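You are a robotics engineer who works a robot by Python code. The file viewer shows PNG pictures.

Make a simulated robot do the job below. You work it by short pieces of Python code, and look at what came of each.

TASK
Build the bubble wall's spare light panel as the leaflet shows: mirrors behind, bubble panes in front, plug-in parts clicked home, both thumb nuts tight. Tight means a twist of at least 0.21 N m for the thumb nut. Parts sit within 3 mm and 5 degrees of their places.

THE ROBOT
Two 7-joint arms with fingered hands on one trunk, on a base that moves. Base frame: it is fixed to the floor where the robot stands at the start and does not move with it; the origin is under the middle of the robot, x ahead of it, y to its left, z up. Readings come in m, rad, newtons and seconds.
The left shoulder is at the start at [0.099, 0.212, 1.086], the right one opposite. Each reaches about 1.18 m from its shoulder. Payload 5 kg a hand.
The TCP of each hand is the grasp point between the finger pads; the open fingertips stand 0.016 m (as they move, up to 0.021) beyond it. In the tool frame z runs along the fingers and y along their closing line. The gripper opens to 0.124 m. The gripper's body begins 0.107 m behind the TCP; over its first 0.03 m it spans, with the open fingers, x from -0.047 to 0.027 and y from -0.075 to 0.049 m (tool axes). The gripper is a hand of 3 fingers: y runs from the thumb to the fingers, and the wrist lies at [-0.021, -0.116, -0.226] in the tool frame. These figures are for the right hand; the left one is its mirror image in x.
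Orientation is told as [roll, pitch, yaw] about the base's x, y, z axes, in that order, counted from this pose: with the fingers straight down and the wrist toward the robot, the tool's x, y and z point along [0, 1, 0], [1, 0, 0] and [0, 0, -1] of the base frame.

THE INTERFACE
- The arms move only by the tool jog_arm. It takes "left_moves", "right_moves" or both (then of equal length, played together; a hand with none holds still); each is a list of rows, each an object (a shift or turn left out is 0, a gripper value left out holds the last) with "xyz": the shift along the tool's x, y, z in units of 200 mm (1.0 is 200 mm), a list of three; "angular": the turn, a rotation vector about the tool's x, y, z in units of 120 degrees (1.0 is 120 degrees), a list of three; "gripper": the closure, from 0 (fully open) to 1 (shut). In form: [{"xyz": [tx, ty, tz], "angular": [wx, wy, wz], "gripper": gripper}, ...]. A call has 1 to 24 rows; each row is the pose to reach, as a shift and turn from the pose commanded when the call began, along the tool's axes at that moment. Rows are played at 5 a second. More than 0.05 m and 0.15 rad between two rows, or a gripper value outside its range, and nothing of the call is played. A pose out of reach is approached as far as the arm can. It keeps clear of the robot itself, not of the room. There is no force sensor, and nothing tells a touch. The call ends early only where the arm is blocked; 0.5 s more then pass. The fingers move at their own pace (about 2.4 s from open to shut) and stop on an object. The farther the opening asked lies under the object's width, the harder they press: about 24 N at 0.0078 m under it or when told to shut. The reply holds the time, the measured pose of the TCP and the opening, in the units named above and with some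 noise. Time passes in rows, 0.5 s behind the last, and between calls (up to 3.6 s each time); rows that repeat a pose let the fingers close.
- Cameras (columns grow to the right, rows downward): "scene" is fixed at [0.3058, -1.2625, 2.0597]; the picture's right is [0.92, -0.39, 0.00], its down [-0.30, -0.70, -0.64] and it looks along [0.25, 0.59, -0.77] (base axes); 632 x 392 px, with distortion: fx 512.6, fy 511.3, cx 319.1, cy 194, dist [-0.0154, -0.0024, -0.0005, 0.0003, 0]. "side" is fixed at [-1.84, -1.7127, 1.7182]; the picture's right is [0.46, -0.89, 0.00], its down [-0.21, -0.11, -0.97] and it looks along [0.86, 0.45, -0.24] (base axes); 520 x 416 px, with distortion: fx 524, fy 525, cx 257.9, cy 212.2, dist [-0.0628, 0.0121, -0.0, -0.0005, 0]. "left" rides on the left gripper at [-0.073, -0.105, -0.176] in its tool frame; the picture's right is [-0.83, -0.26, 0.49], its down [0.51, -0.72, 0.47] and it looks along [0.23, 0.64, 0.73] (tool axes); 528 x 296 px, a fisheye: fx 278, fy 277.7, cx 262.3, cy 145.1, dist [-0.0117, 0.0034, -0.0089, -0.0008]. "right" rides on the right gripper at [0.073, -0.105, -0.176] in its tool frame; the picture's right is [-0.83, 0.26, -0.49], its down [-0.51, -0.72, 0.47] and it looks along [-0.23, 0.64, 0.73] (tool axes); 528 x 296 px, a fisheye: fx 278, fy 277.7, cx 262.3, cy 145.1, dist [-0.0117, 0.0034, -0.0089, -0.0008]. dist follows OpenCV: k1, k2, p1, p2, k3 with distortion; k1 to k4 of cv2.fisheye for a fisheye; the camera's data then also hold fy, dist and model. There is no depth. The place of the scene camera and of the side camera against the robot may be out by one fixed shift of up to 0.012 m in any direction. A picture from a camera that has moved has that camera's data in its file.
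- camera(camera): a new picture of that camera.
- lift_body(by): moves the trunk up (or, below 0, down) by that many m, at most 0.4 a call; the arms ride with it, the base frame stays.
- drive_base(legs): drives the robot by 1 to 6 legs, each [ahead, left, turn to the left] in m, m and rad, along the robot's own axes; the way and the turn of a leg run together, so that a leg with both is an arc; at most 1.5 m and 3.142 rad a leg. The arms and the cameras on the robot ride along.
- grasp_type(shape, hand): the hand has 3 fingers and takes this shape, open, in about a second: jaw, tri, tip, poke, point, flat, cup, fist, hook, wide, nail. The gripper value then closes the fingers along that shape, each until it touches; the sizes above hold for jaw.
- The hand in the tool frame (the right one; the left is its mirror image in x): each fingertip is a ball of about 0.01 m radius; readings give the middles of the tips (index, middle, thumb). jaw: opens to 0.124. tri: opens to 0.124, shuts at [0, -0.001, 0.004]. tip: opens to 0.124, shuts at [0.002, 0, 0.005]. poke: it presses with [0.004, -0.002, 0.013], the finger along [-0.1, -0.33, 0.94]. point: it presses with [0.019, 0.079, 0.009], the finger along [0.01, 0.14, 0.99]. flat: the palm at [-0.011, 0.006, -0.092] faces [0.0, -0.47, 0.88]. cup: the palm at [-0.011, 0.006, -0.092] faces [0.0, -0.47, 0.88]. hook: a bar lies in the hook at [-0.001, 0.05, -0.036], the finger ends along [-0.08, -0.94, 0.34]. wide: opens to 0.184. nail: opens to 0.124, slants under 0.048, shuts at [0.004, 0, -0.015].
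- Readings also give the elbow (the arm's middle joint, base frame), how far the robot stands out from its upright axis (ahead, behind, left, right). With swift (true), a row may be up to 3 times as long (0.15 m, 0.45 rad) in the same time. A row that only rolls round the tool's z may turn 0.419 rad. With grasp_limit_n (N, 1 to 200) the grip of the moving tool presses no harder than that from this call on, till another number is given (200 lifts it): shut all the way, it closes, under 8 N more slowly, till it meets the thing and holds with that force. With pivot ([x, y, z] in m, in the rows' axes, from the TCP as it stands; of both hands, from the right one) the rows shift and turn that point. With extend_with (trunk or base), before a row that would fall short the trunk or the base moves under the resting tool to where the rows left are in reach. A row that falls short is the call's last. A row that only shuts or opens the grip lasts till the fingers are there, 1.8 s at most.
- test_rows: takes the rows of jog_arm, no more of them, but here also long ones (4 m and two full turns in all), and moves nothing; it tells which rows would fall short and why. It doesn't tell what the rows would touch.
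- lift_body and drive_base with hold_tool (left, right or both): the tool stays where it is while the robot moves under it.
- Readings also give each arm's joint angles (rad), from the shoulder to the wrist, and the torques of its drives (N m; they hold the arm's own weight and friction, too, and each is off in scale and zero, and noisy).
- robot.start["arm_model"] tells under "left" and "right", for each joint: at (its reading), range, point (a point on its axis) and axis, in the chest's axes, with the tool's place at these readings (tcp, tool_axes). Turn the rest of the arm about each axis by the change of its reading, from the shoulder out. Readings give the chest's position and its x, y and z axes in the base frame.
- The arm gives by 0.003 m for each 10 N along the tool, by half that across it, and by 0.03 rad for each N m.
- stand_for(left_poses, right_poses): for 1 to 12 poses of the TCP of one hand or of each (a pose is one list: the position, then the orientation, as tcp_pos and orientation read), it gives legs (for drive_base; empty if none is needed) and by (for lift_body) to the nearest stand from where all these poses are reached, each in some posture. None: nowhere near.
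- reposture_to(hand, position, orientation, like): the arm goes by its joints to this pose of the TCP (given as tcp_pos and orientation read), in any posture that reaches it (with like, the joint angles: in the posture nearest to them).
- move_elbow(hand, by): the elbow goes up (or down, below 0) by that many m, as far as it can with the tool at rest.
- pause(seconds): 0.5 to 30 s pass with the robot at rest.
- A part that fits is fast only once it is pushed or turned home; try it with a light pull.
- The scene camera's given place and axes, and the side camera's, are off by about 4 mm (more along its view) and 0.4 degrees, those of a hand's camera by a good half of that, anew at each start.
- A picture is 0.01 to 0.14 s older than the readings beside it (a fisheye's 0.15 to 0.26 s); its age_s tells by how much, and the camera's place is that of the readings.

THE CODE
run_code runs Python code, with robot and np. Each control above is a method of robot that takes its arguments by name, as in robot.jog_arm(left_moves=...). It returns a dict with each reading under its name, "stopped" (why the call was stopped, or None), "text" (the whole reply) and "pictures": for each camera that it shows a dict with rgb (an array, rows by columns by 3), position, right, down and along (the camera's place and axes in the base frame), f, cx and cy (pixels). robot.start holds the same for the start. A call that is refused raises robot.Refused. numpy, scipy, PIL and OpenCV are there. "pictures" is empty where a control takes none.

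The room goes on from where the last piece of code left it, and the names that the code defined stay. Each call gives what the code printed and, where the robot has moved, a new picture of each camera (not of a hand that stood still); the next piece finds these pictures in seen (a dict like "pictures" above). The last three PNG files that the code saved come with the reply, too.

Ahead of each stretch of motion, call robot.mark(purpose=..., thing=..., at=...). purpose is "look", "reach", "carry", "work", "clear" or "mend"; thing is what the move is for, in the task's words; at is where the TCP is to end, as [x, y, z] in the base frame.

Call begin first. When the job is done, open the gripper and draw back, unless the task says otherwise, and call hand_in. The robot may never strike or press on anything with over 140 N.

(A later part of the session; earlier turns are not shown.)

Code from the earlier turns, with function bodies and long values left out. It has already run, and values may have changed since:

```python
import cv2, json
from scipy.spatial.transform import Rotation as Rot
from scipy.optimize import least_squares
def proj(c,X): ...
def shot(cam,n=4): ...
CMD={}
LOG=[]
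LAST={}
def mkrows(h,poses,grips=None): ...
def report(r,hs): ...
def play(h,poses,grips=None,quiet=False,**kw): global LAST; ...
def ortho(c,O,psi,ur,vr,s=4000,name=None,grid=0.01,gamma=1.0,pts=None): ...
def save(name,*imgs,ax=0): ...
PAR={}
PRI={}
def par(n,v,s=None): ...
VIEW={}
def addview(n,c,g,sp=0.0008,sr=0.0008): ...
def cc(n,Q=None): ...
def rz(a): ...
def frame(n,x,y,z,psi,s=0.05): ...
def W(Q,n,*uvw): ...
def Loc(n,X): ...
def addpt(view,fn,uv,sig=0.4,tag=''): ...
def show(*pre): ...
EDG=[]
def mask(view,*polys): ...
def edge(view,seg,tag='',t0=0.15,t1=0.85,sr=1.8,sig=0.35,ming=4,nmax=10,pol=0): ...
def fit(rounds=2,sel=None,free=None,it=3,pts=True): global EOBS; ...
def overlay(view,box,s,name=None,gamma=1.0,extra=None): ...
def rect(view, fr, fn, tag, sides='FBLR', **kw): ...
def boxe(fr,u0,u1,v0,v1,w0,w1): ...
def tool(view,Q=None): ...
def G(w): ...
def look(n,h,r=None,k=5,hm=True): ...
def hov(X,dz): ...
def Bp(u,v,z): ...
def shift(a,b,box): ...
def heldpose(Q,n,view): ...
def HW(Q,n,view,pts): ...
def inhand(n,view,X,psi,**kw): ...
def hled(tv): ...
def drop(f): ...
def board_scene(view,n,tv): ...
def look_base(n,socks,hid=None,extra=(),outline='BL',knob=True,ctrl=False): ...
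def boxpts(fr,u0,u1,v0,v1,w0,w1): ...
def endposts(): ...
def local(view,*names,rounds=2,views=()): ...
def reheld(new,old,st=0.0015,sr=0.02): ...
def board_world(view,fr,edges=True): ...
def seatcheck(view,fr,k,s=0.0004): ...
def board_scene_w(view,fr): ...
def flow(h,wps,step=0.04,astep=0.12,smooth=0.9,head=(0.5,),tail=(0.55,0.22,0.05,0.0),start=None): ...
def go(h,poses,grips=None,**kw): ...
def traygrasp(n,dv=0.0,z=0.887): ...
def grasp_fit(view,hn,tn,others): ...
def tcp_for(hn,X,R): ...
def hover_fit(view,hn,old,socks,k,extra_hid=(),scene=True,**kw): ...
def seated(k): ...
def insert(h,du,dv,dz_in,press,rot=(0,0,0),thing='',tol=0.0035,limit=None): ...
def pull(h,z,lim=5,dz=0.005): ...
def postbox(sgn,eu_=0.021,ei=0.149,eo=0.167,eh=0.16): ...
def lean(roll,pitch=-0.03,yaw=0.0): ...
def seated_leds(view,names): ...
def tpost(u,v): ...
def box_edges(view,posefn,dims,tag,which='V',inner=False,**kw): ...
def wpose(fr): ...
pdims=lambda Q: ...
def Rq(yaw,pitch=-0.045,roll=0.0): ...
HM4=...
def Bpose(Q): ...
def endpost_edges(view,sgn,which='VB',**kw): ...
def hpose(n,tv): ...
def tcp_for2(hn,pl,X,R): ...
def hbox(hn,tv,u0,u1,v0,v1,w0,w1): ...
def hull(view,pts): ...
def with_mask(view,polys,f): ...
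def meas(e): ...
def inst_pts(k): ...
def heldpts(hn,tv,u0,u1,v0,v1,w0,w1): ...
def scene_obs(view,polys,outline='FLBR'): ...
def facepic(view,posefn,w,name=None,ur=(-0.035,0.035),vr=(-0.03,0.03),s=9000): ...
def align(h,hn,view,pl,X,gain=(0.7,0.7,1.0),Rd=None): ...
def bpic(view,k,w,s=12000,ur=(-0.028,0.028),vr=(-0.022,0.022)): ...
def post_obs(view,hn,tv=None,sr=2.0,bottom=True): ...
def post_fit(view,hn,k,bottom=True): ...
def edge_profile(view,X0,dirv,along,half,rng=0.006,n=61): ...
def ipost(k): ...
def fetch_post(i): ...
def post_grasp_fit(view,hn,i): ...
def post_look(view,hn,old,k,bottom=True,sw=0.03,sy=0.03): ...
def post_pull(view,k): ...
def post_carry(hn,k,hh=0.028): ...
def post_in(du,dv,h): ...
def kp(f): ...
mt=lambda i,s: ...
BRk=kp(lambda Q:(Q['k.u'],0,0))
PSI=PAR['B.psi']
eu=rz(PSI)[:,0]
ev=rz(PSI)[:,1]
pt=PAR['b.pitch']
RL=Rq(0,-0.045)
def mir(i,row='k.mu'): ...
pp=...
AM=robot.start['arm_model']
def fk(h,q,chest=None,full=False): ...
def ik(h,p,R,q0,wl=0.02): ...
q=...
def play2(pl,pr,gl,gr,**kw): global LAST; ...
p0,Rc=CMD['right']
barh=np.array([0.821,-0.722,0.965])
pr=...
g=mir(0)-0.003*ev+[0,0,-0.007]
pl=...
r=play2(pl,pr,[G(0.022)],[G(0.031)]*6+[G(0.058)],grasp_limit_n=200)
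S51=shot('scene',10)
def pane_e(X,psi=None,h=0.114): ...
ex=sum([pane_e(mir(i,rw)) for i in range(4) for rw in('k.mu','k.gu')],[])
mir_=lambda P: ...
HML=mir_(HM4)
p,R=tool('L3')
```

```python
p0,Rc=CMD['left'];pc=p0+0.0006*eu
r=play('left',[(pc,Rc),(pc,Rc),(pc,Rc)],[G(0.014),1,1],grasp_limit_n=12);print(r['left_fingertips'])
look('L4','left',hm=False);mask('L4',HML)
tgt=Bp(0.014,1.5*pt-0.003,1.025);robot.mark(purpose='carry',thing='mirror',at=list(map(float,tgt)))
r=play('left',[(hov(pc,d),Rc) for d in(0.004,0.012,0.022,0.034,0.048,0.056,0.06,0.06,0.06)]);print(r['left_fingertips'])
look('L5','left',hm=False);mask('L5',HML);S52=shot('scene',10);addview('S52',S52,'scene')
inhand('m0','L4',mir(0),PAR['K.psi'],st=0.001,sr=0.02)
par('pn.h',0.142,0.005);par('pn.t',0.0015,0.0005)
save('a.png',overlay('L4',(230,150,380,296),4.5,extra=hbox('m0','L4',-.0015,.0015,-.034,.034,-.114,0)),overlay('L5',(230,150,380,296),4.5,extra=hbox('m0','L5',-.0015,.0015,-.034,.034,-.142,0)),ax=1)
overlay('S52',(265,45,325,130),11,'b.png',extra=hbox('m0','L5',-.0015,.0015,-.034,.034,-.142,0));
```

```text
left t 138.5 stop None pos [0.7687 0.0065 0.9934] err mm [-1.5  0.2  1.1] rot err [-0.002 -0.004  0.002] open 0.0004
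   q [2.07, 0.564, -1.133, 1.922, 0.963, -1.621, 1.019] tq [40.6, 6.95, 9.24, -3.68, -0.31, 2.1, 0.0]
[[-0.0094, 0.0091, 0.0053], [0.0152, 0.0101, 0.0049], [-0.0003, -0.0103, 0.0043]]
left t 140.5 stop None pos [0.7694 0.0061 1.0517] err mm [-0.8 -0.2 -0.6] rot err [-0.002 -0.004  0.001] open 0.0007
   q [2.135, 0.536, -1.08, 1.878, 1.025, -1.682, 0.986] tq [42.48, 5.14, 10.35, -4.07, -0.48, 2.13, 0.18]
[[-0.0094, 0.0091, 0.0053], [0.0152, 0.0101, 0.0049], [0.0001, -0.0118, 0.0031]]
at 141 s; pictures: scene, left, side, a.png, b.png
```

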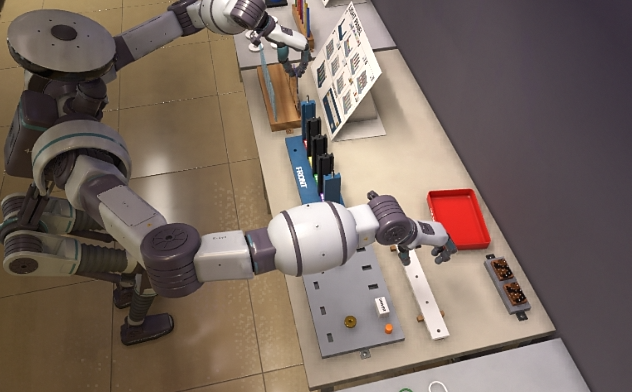

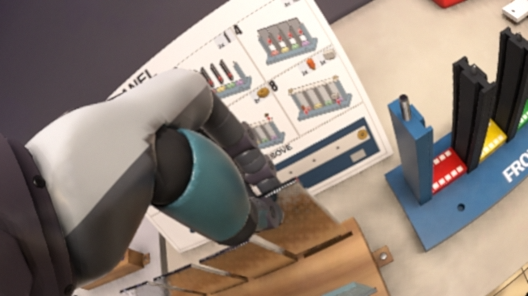

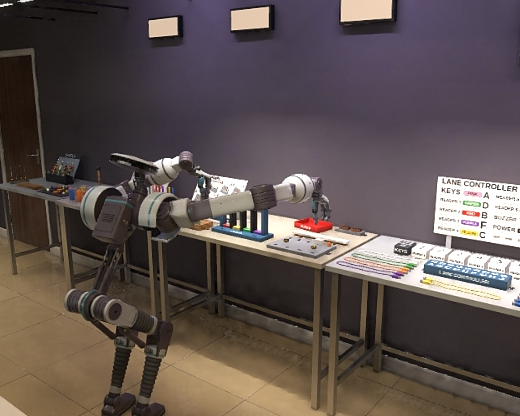

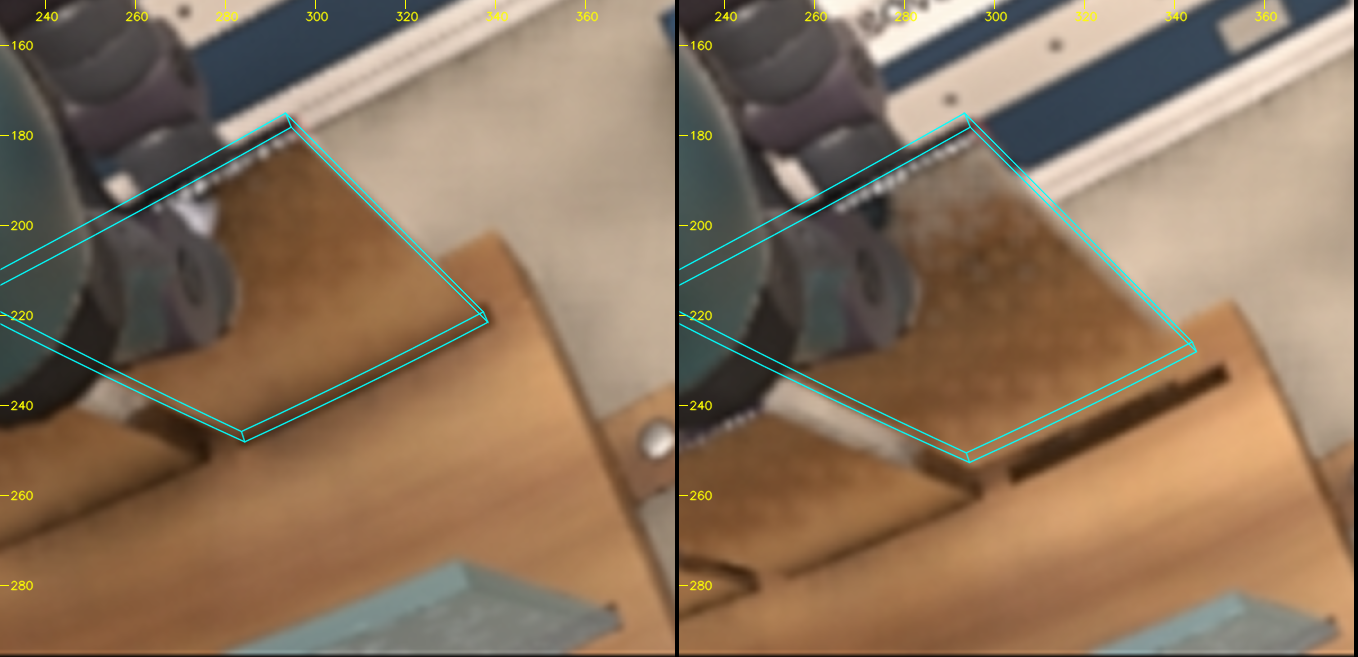

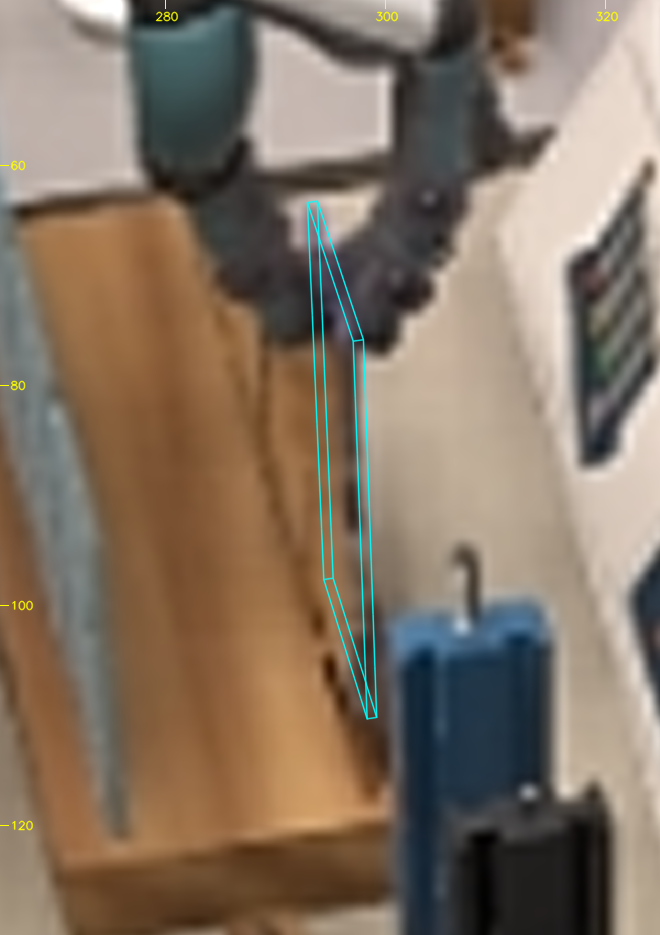

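```python
def pane_carry(hn,u,k,hh=0.016,pre=()):
    p0,Rc=CMD['left'];tp=tcp_for2(hn,(0,0,-PAR['pn.h']),W(PAR,'B',u,k*pt/2,0.16+hh),RL);zt=tp[2]-hh+0.038
    a=p0.copy();a[2]=zt-0.035;b=p0-0.06*ev;b[2]=zt
    wp=list(pre)+[(a,RL),(b,RL),(np.r_[tp[:2]+0.02*ev[:2],zt],RL),(hov(tp,0.012),RL,0.5),(tp,RL,0.3)]
    ps=flow('left',wp,step=0.04,head=(0.4,),tail=(0.55,0.22,0.05,0,0),smooth=0.8);print(len(ps))
    return go('left',ps)
r=pane_carry('m0',0.0155,3);print(r['left_fingertips'])
look('L6','left',k=8,hm=False);mask('L6',HML);S53=shot('scene',10);addview('S53',S53,'scene')
ex=hbox('m0','L6',-.0015,.0015,-.034,.034,-.142,0)
save('a.png',overlay('L6',(240,160,380,296),5.5,extra=ex,gamma=0.7),overlay('L6',(240,160,380,296),5.5,gamma=0.7),ax=1)
save('b.png',overlay('S53',(290,50,335,130),11,extra=ex,gamma=0.7),overlay('S53',(290,50,335,130),11,gamma=0.7),ax=1)
```

```text
15
left t 143.6 stop None pos [ 0.7636 -0.1696  1.1849] err mm [-1.3  1.3  0.1] rot err [-0.002 -0.004  0.001] open 0.0002
   q [2.468, 0.185, -1.215, 1.52, 1.175, -1.693, 1.079] tq [44.17, 9.42, 8.31, -5.51, -0.63, 2.14, 0.03]
[[-0.0094, 0.0091, 0.0053], [0.0152, 0.0101, 0.0049], [-0.0007, -0.0118, 0.0038]]
at 144 s; pictures: scene, left, side, a.png, b.png
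```

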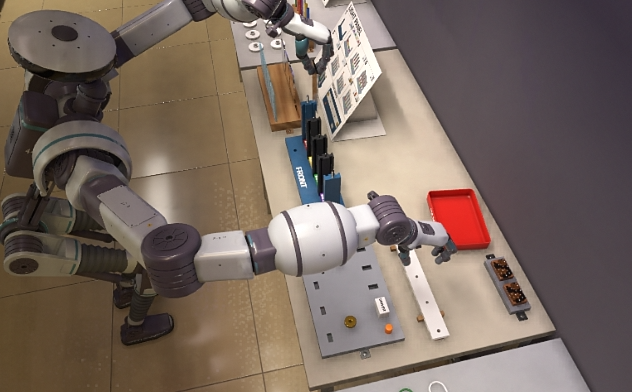

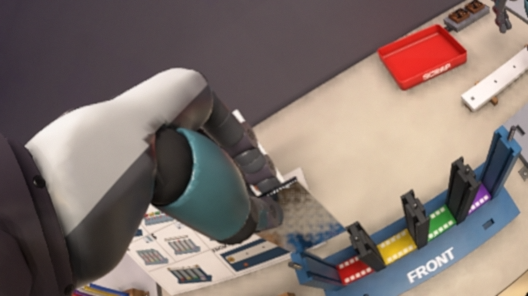

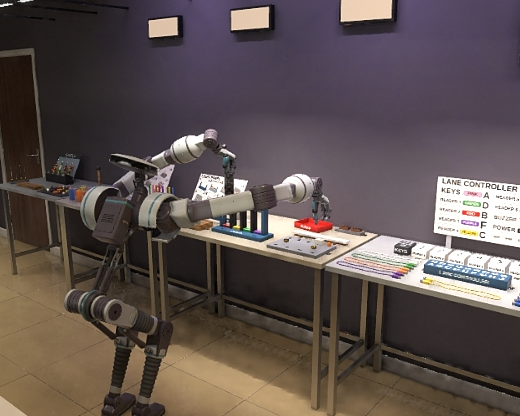

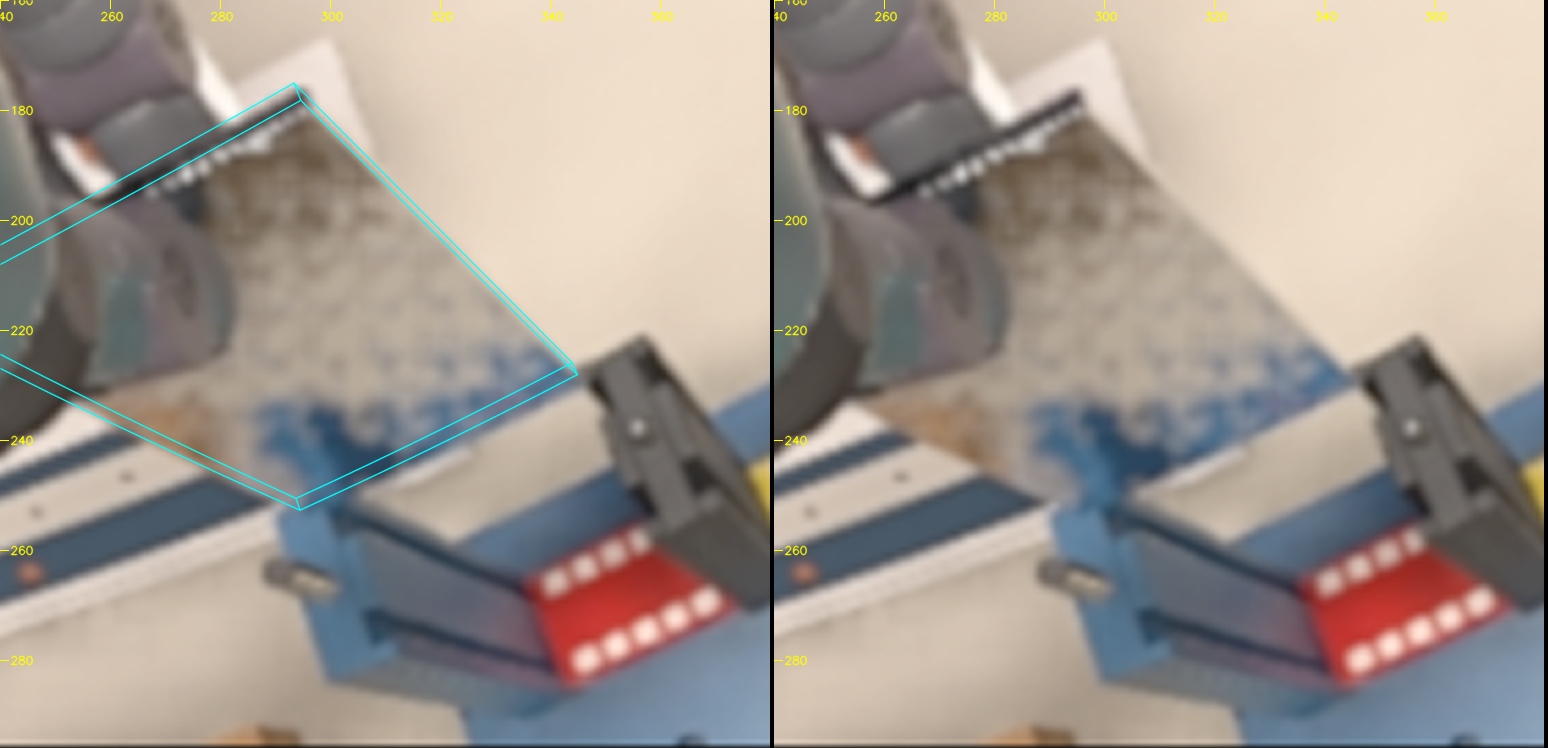

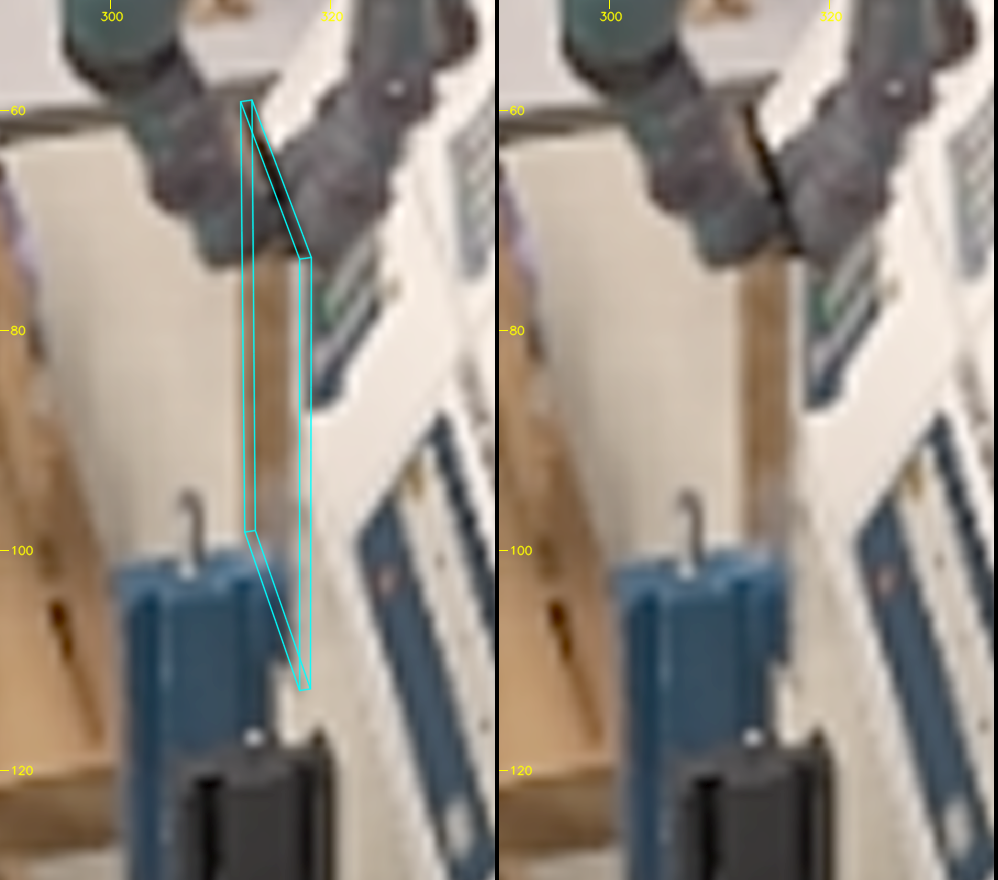

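```python
def pane_obs(view,hn,tv=None,sr=2.5,right=True,bottom=(0.05,0.7),left=(0.55,0.92)):
    tv=tv or view;f=lambda pts:(lambda Q:HW(Q,hn,tv,[(a*Q['pn.t'],b*Q['pn.v'],-c*Q['pn.h']) for a,b,c in pts]))
    n0=len(EDG)
    if right: edge(view,f([(-1,-1,0),(-1,-1,1)]),'pane',t0=0.08,t1=0.97,sr=sr,nmax=14,ming=3)
    edge(view,f([(-1,1,0),(-1,1,1)]),'pane',t0=left[0],t1=left[1],sr=sr,nmax=12,ming=3)
    edge(view,f([(-1,-1,1),(-1,1,1)]),'pane',t0=bottom[0],t1=bottom[1],sr=sr,nmax=12,ming=3)
    edge(view,f([(1,-1,0),(1,1,0)]),'pane',t0=0.02,t1=0.17,sr=2,nmax=6)
    for e in EDG[n0:]: e['polys']=[]
def pane_pts(hn,tv): return heldpts(hn,tv,-.005,.005,-.038,.038,-.148,0.003)
print(scene_obs('L6',[HML,hull('L6',pane_pts('m0','L6'))],'FBR'))
local('L6')
reheld('m0b','m0',0.0012,0.02);PRI['m0b.t2']=(PAR['m0.t2'],0.0008);PAR['m0b.t1']-=0.001
pane_obs('L6','m0b');PRI['pn.v']=(0.0338,0.0002);PRI['pn.t']=(0.0015,0.0001)
fit(3,sel=lambda e:e['view']=='L6',free=lambda k:k.split('.')[0] in('L6','m0b') or k=='pn.h');show('m0','pn','L6')
def pane_rel(hn,view,u,k):
    p,R=heldpose(PAR,hn,view);o=Rot.from_matrix(rz(PSI).T@R).as_rotvec()
    q=Loc('B',p+R@[0,0,-PAR['pn.h']])-[u,k*pt/2,0.16]
    print('pane foot rel mm',np.round(q*1e3,1),'tilt/yaw',np.round(o,3),'top',np.round((Loc('B',p)-[u,k*pt/2,0.16])*1e3,1),'tool-cmd',tool(view)[0]-CMD['left'][0]);return q,o
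q,o=pane_rel('m0b','L6',0.014,3)
ex=hbox('m0b','L6',-.0015,.0015,-.0338,.0338,-PAR['pn.h'],0)
save('a.png',overlay('L6',(240,160,380,296),5.5,gamma=0.7),overlay('S53',(290,50,335,130),9,extra=ex,gamma=0.7),ax=1)
gp=[(s*0.014,k*pt/2+t*0.034) for s in(-1,1) for k in(3,1,-1,-3) for t in(-1,1)]+[(0,k*pt/2) for k in(4,2,0,-2,-4)]
save('b.png',ortho(cc('L6'),W(PAR,'B',0,0,0.16),PSI,(-0.035,0.035),(0.0,0.175),8000,gamma=0.55,grid=0.005,pts=gp),ortho(cc('L6'),W(PAR,'B',0,0,0.16),PSI,(-0.035,0.035),(-0.175,0.02),7000,gamma=0.55,grid=0.005,pts=gp))
```

```text
[7, 10, 7, 3]
{'L6': (103, 0.15)}
{'L6': (145, 0.17)}
m0.t0=1.9(0.0)  m0.w0=0.0(0.0)  m0.t1=0.0(0.0)  m0.w1=0.0(0.0)  m0.t2=-6.3(0.0)  m0.w2=0.0(0.0)  m0b.t0=1.1(0.4)  m0b.w0=-0.8(6.2)  m0b.t1=-0.7(0.5)  m0b.w1=12.7(9.4)  m0b.t2=-6.2(0.7)  m0b.w2=-8.6(10.5)
pn.v=33.8(0.3)  pn.h=141.7(3.3)  pn.t=1.5(0.0)
L6.p0=0.6(0.3)  L6.r0=-0.2(0.7)  L6.p1=-0.3(0.3)  L6.r1=-0.5(0.7)  L6.p2=0.0(0.4)  L6.r2=0.0(0.7)
pane foot rel mm [-0.6  0.4 16.1] tilt/yaw [-0.001  0.014 -0.007] top [  1.4   0.5 157.8] tool-cmd [ 0.0004  0.0014 -0.    ]
at 144 s; pictures: a.png, b.png
```

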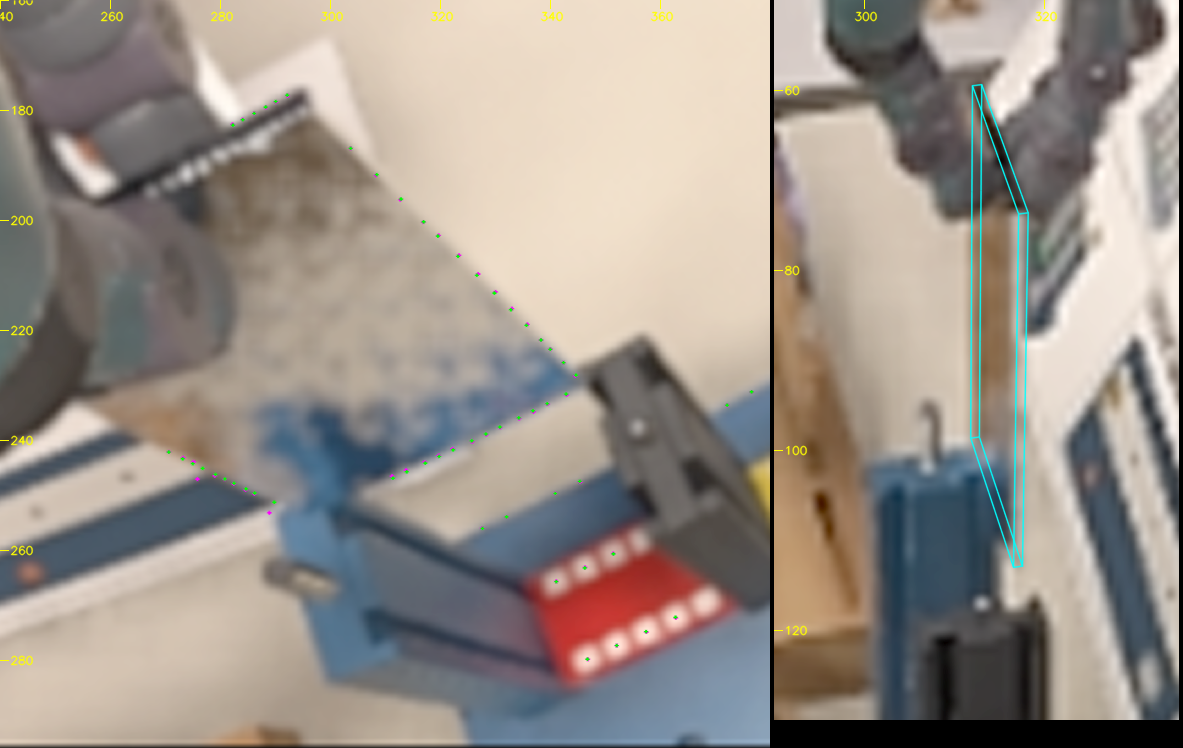

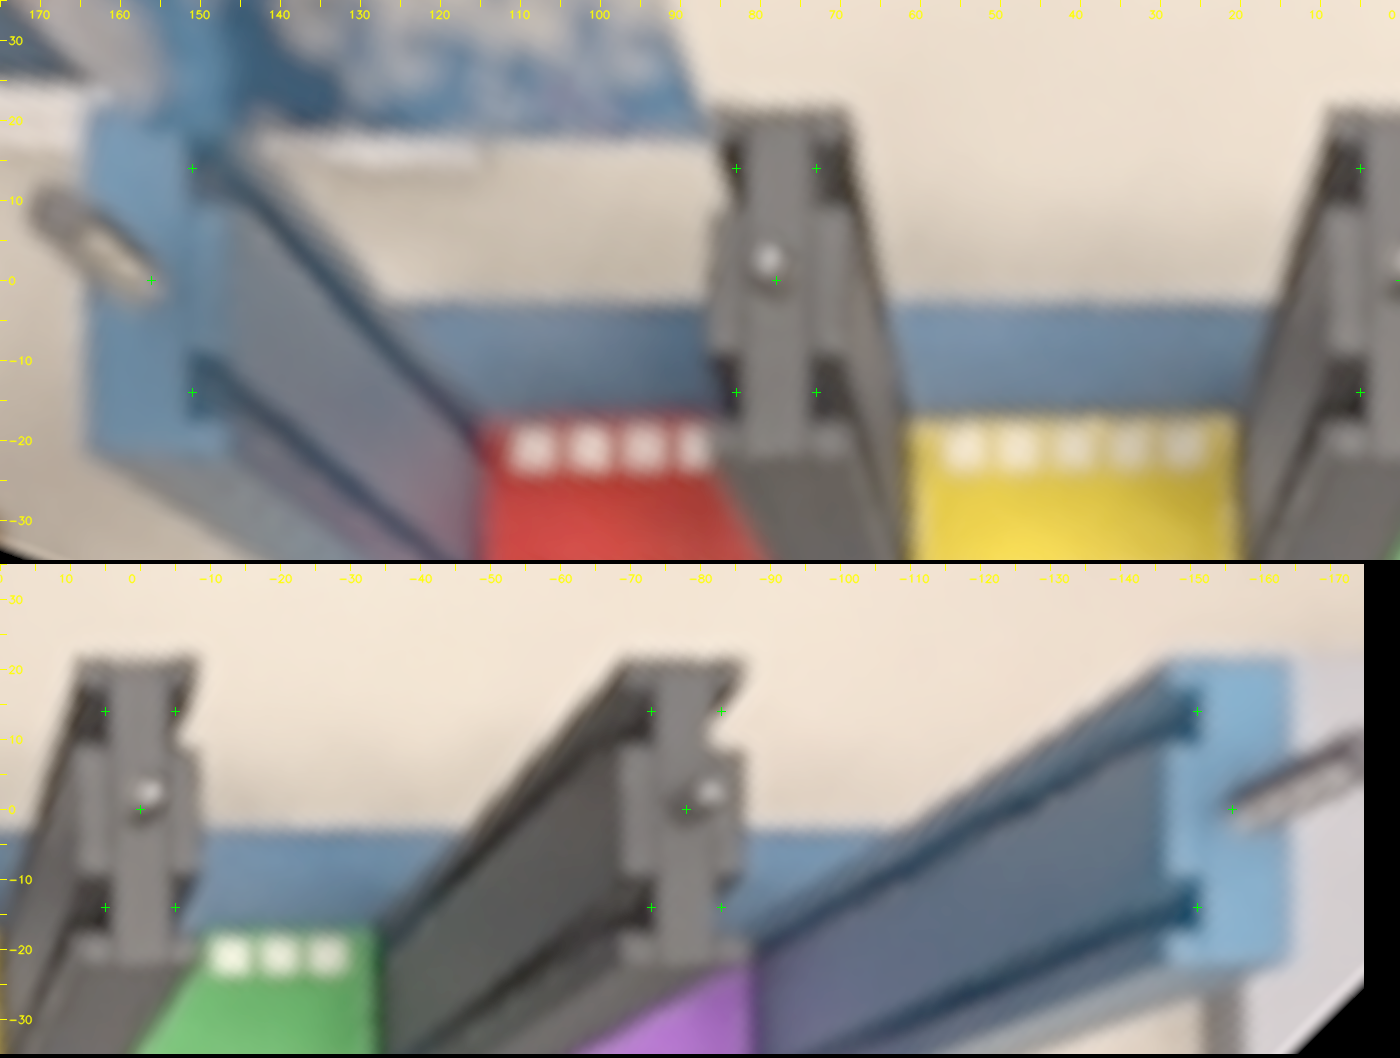

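```python
GU=0.0137
def pane_look(view,hn,old,u,k,sw=0.015,outline='FBR',show_scene=False,**kw):
    look(view,'left',k=6,hm=False);mask(view,HML)
    reheld(hn,old,0.0008,sw);PRI[hn+'.t2']=(PAR[old+'.t2'],0.0005)
    scene_obs(view,[HML,hull(view,pane_pts(hn,view))]+[hull(view,boxpts('B',uu-0.003,uu+0.003,kk*pt/2-0.035,kk*pt/2+0.035,0.012,0.162)) for uu,kk in PANES],outline)
    local(view);pane_obs(view,hn,**kw);local(view,hn,rounds=3);show(hn,view)
    q,o=pane_rel(hn,view,u,k)
    gp=[(u-0.0015,k*pt/2+t*0.0338) for t in(-1,1)]
    save('a.png',overlay(view,(240,160,380,296),5,gamma=0.7),ortho(cc(view),W(PAR,'B',0,0,0.16+max(q[2],0)),PSI,(-0.03,0.035),(k*pt/2-0.055,k*pt/2+0.055),7000,gamma=0.55,grid=0.005,pts=gp),ax=1)
    return q,o
PANES=[]
tp,tR=align('left','m0b','L6',(0,0,-PAR['pn.h']),W(PAR,'B',GU,1.5*pt-0.0002,0.1635),gain=(0.7,0.7,0.7))
r=play('left',[(hov(tp,d),tR) for d in(0.007,0.002,0.0004,0,0,0)])
q,o=pane_look('L7','m0c','m0b',GU,3)
```

```text
left t 145.0 stop None pos [ 0.7634 -0.1717  1.172 ] err mm [-0.3 -0.3 -0.2] rot err [-0.004 -0.002 -0.005] open 0.0002
   q [2.45, 0.194, -1.22, 1.548, 1.157, -1.686, 1.098] tq [44.07, 6.97, 8.24, -5.19, -0.43, 2.07, 0.02]
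{'L7': (103, 0.2)}
{'L7': (144, 0.21)}
m0c.t0=1.1(0.4)  m0c.w0=-2.0(4.9)  m0c.t1=-0.8(0.4)  m0c.w1=12.9(2.7)  m0c.t2=-6.2(0.5)  m0c.w2=-7.9(7.3)
L7.p0=-0.3(0.3)  L7.r0=-0.2(0.7)  L7.p1=-0.1(0.3)  L7.r1=0.3(0.7)  L7.p2=0.2(0.4)  L7.r2=0.4(0.7)
pane foot rel mm [ 0.1 -1.4  3.7] tilt/yaw [-0.003  0.006 -0.007] top [  0.9  -0.9 145.4] tool-cmd [0.0006 0.0006 0.0002]
at 145 s; pictures: scene, left, side, a.png
```

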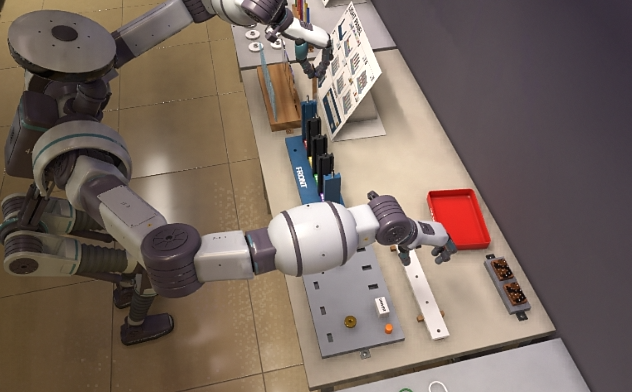

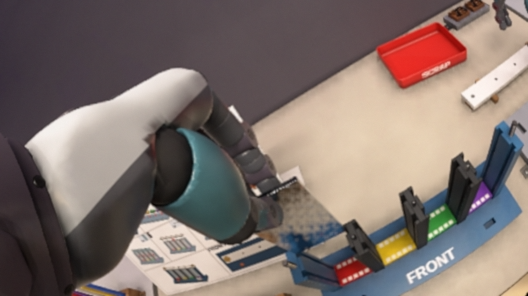

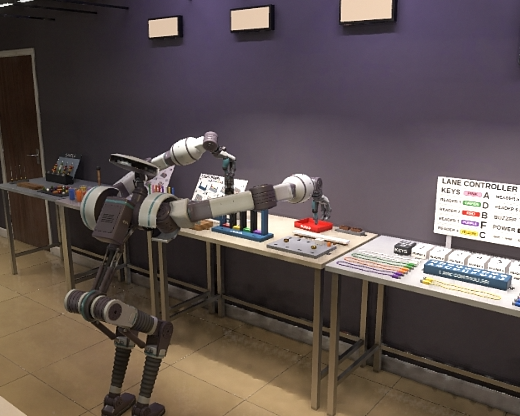

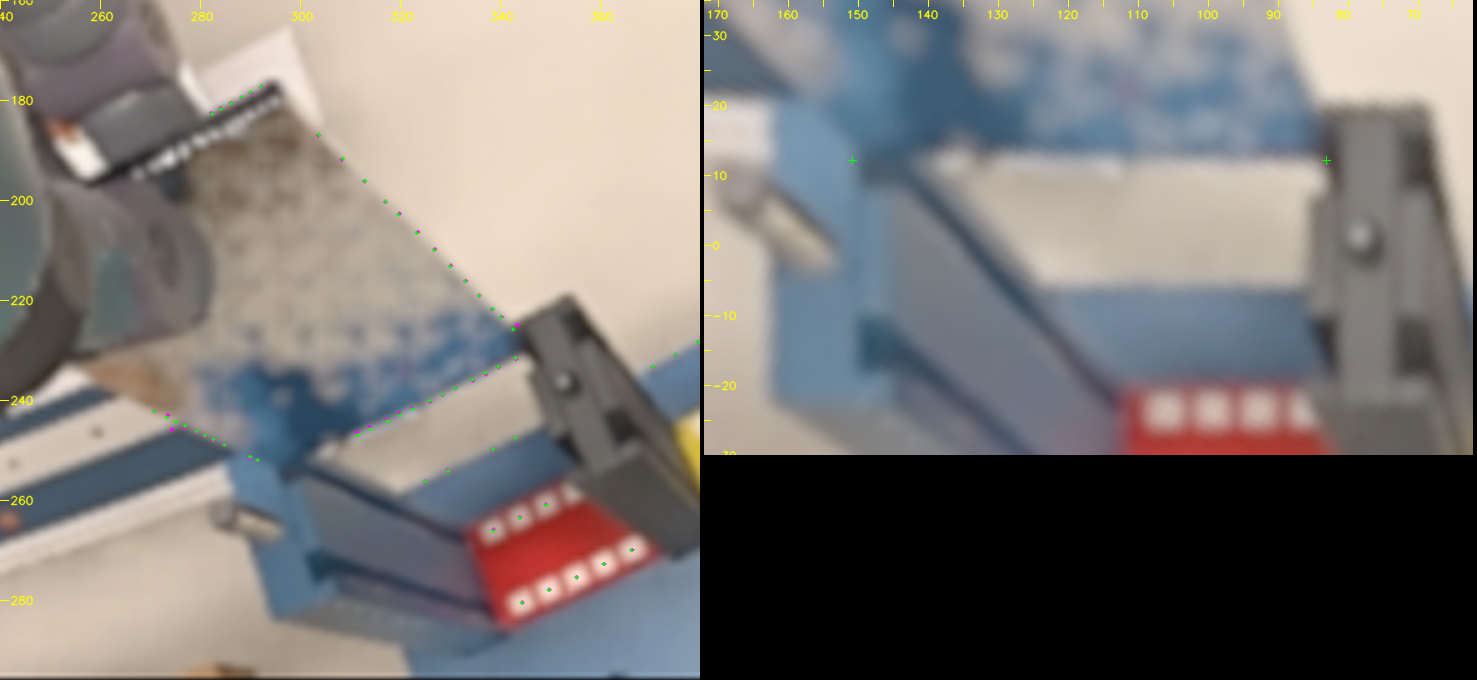

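```python
def pane_enter(du,dv,h):
    p0,Rc=CMD['left'];pc=p0+du*eu+dv*ev
    r=play('left',[(hov(pc,d),Rc) for d in(-0.0003,-h*0.6,-h-0.001,-h-0.004,-h-0.007,-h-0.008,-h-0.008)])
    e=r['left_tcp_pos'][2]-CMD['left'][0][2];print('z err',e);return e<0.003
ok=pane_enter(0,0.0011,0.0037)
q,o=pane_look('L8','m0d','m0b',GU,3,bottom=(0.15,0.7))
```

```text
left t 146.5 stop None pos [ 0.7625 -0.1711  1.1614] err mm [-1.4 -0.8  0.9] rot err [-0.004 -0.002 -0.005] open 0.0002
   q [2.436, 0.199, -1.225, 1.566, 1.147, -1.681, 1.107] tq [43.9, 7.97, 8.71, -6.04, -0.58, 2.0, -0.03]
z err 0.0008619586816076552
{'L8': (103, 0.2)}
{'L8': (146, 0.22)}
m0d.t0=1.2(0.4)  m0d.w0=-4.1(5.2)  m0d.t1=-0.9(0.4)  m0d.w1=18.4(2.8)  m0d.t2=-6.3(0.5)  m0d.w2=1.7(8.0)
L8.p0=0.0(0.3)  L8.r0=-0.1(0.7)  L8.p1=0.0(0.3)  L8.r1=-0.0(0.7)  L8.p2=0.5(0.4)  L8.r2=0.2(0.6)
pane foot rel mm [-1.5 -1.2 -7.1] tilt/yaw [-0.005  0.011  0.004] top [  0.   -0.4 134.6] tool-cmd [-0.0002  0.0001  0.001 ]
at 147 s; pictures: scene, left, side, a.png
```

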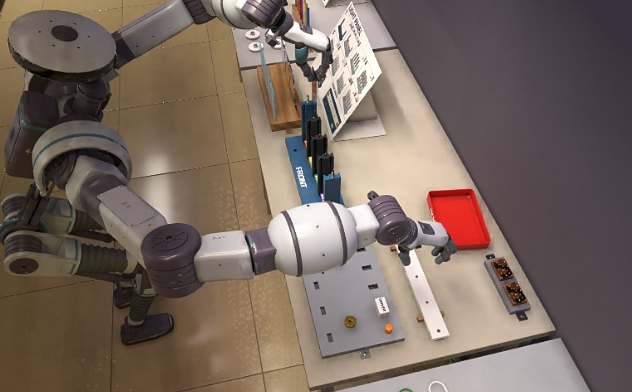

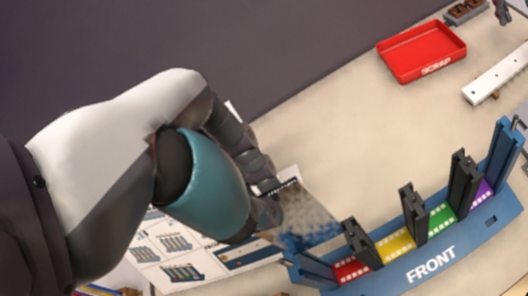

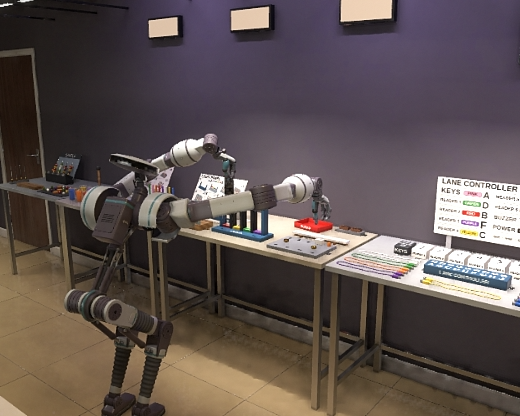

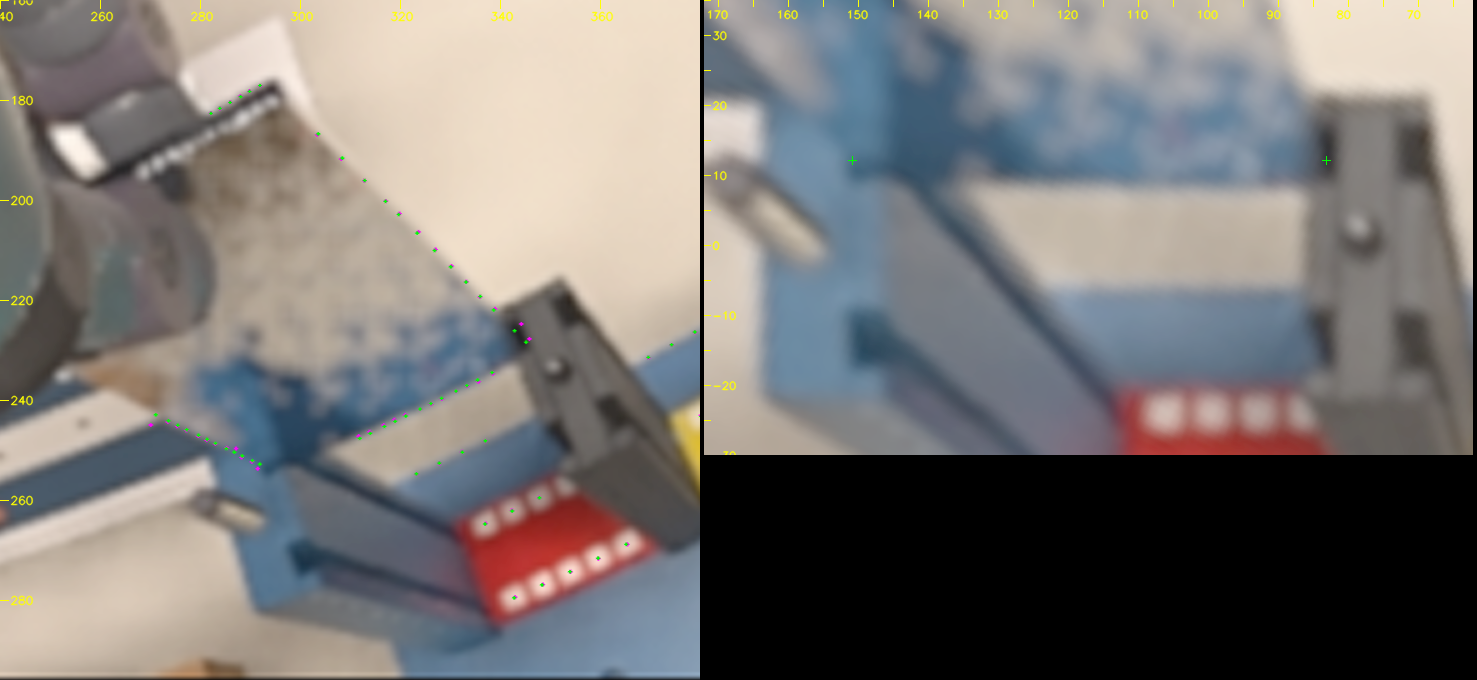

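```python
def facev(view,v,w0,w1,s=9000,name=None):
    c=cc(view);uu,ww=np.meshgrid(np.arange(-0.028,0.028,1/s),np.arange(w1,w0,-1/s))
    X=W(PAR,'B',np.c_[uu.ravel(),np.full(uu.size,v),ww.ravel()]);m=proj(c,X).astype(np.float32).reshape(*uu.shape,2)
    o=cv2.remap(c['rgb'],m[...,0],m[...,1],cv2.INTER_CUBIC);o=(255*(o/255.)**0.55).astype(np.uint8)
    for k in range(-25,26,5):
        x=int(round((k/1000+0.028)*s));cv2.line(o,(x,0),(x,8),(255,255,0),1);cv2.putText(o,str(k),(x-8,20),0,0.36,(255,255,0),1,cv2.LINE_AA)
    return o
save('a.png',facev('R19',-0.147,0,0.06),facev('R13',0.147,0.0,0.06),facev('L6',0.147,0.10,0.165),ax=1)
save('b.png',facev('R39',0.078-0.0088,0.10,0.165),facev('R28',-0.297-0.0088,0.09,0.16) if 0 else facev('R30',0.147,0.10,0.165),facev('L8',-0.147,0.10,0.165),ax=1)
```

```text
at 147 s; pictures: a.png, b.png
```

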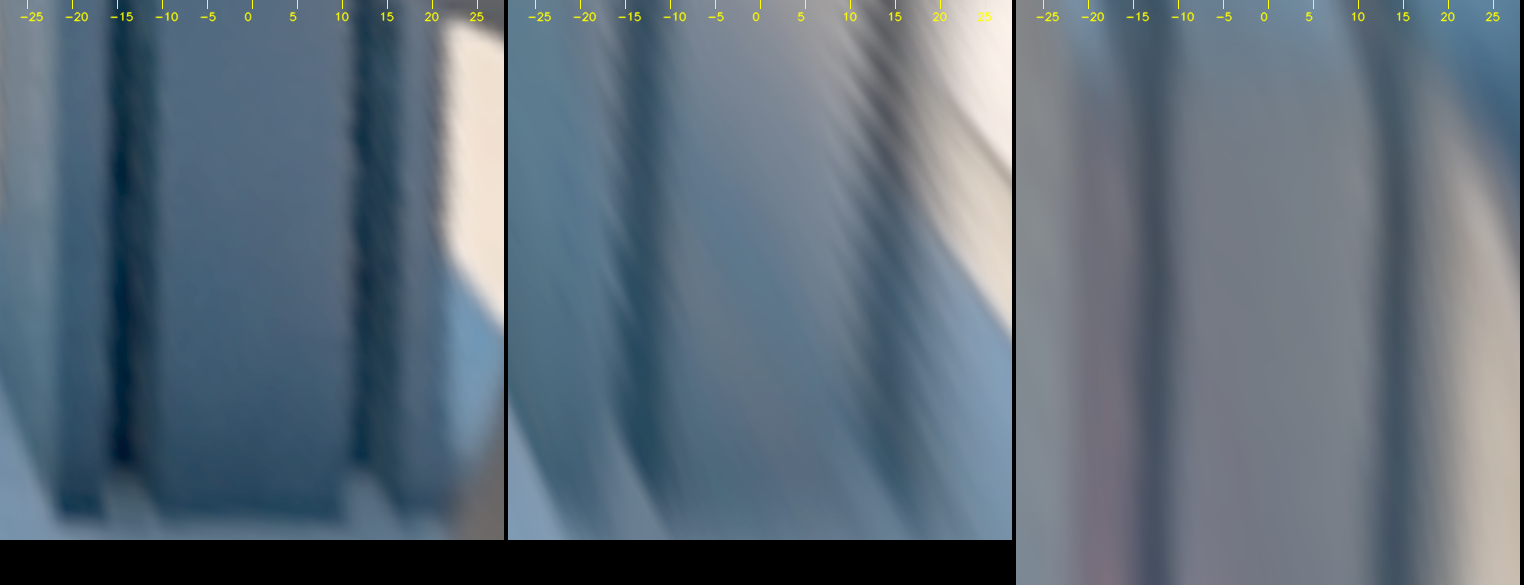

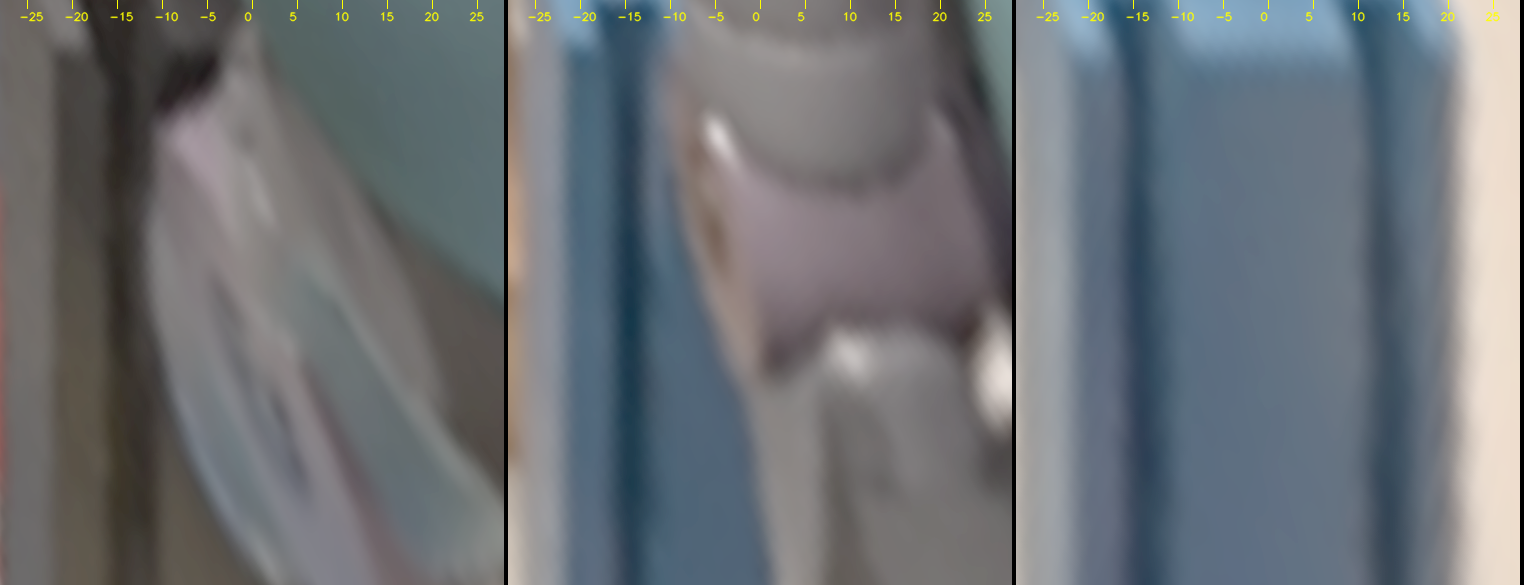

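```python
GU=0.0135
def pane_down(dist,du=0.0,dv=0.0,rot=(0,0,0)):
    p0,Rc=CMD['left'];Rn=Rot.from_rotvec(rz(PSI)@np.array(rot,float)).as_matrix()@Rc
    ps=flow('left',[(hov(p0+du*eu+dv*ev,-0.03),Rn),(hov(p0+du*eu+dv*ev,-dist+0.012),Rn),(hov(p0+du*eu+dv*ev,-dist),Rn,0.3)],step=0.018,head=(0.4,),tail=(0.6,0.3,0,0))
    return play('left',ps)
r=pane_down(0.140,0.0,0.0004,(0.002,-0.005,0))
look('L9','left',hm=False);mask('L9',HML)
scene_obs('L9',[HML,hull('L9',boxpts('B',0.008,0.02,1.5*pt-0.036,1.5*pt+0.036,0.01,0.165))],'FBL');local('L9')
print(tool('L9')[0],shift(VIEW['L8']['rgb'],VIEW['L9']['rgb'],(280,172,300,190)))
def pane_seat(u,k,h=0.1417): return boxe('B',u-.0015,u+.0015,k*pt/2-.0338,k*pt/2+.0338,0.0135,0.0135+h)
save('a.png',overlay('L9',(230,130,400,296),4.5,gamma=0.7,extra=pane_seat(GU,3)),overlay('L9',(230,130,400,296),4.5,gamma=0.7),ax=1)
```

```text
left t 149.4 stop None pos [ 0.7632 -0.1701  1.0255] err mm [-0.8 -0.2  5. ] rot err [ 0.001 -0.003 -0.003] open 0.0002
   q [2.288, 0.251, -1.333, 1.716, 1.011, -1.593, 1.216] tq [38.74, 8.86, 6.93, -6.3, -0.44, 0.61, -0.17]
{'L9': (90, 0.15)}
[ 0.7636 -0.1689  1.0251] [-9.531   3.0349]
at 149 s; pictures: scene, left, side, a.png
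```

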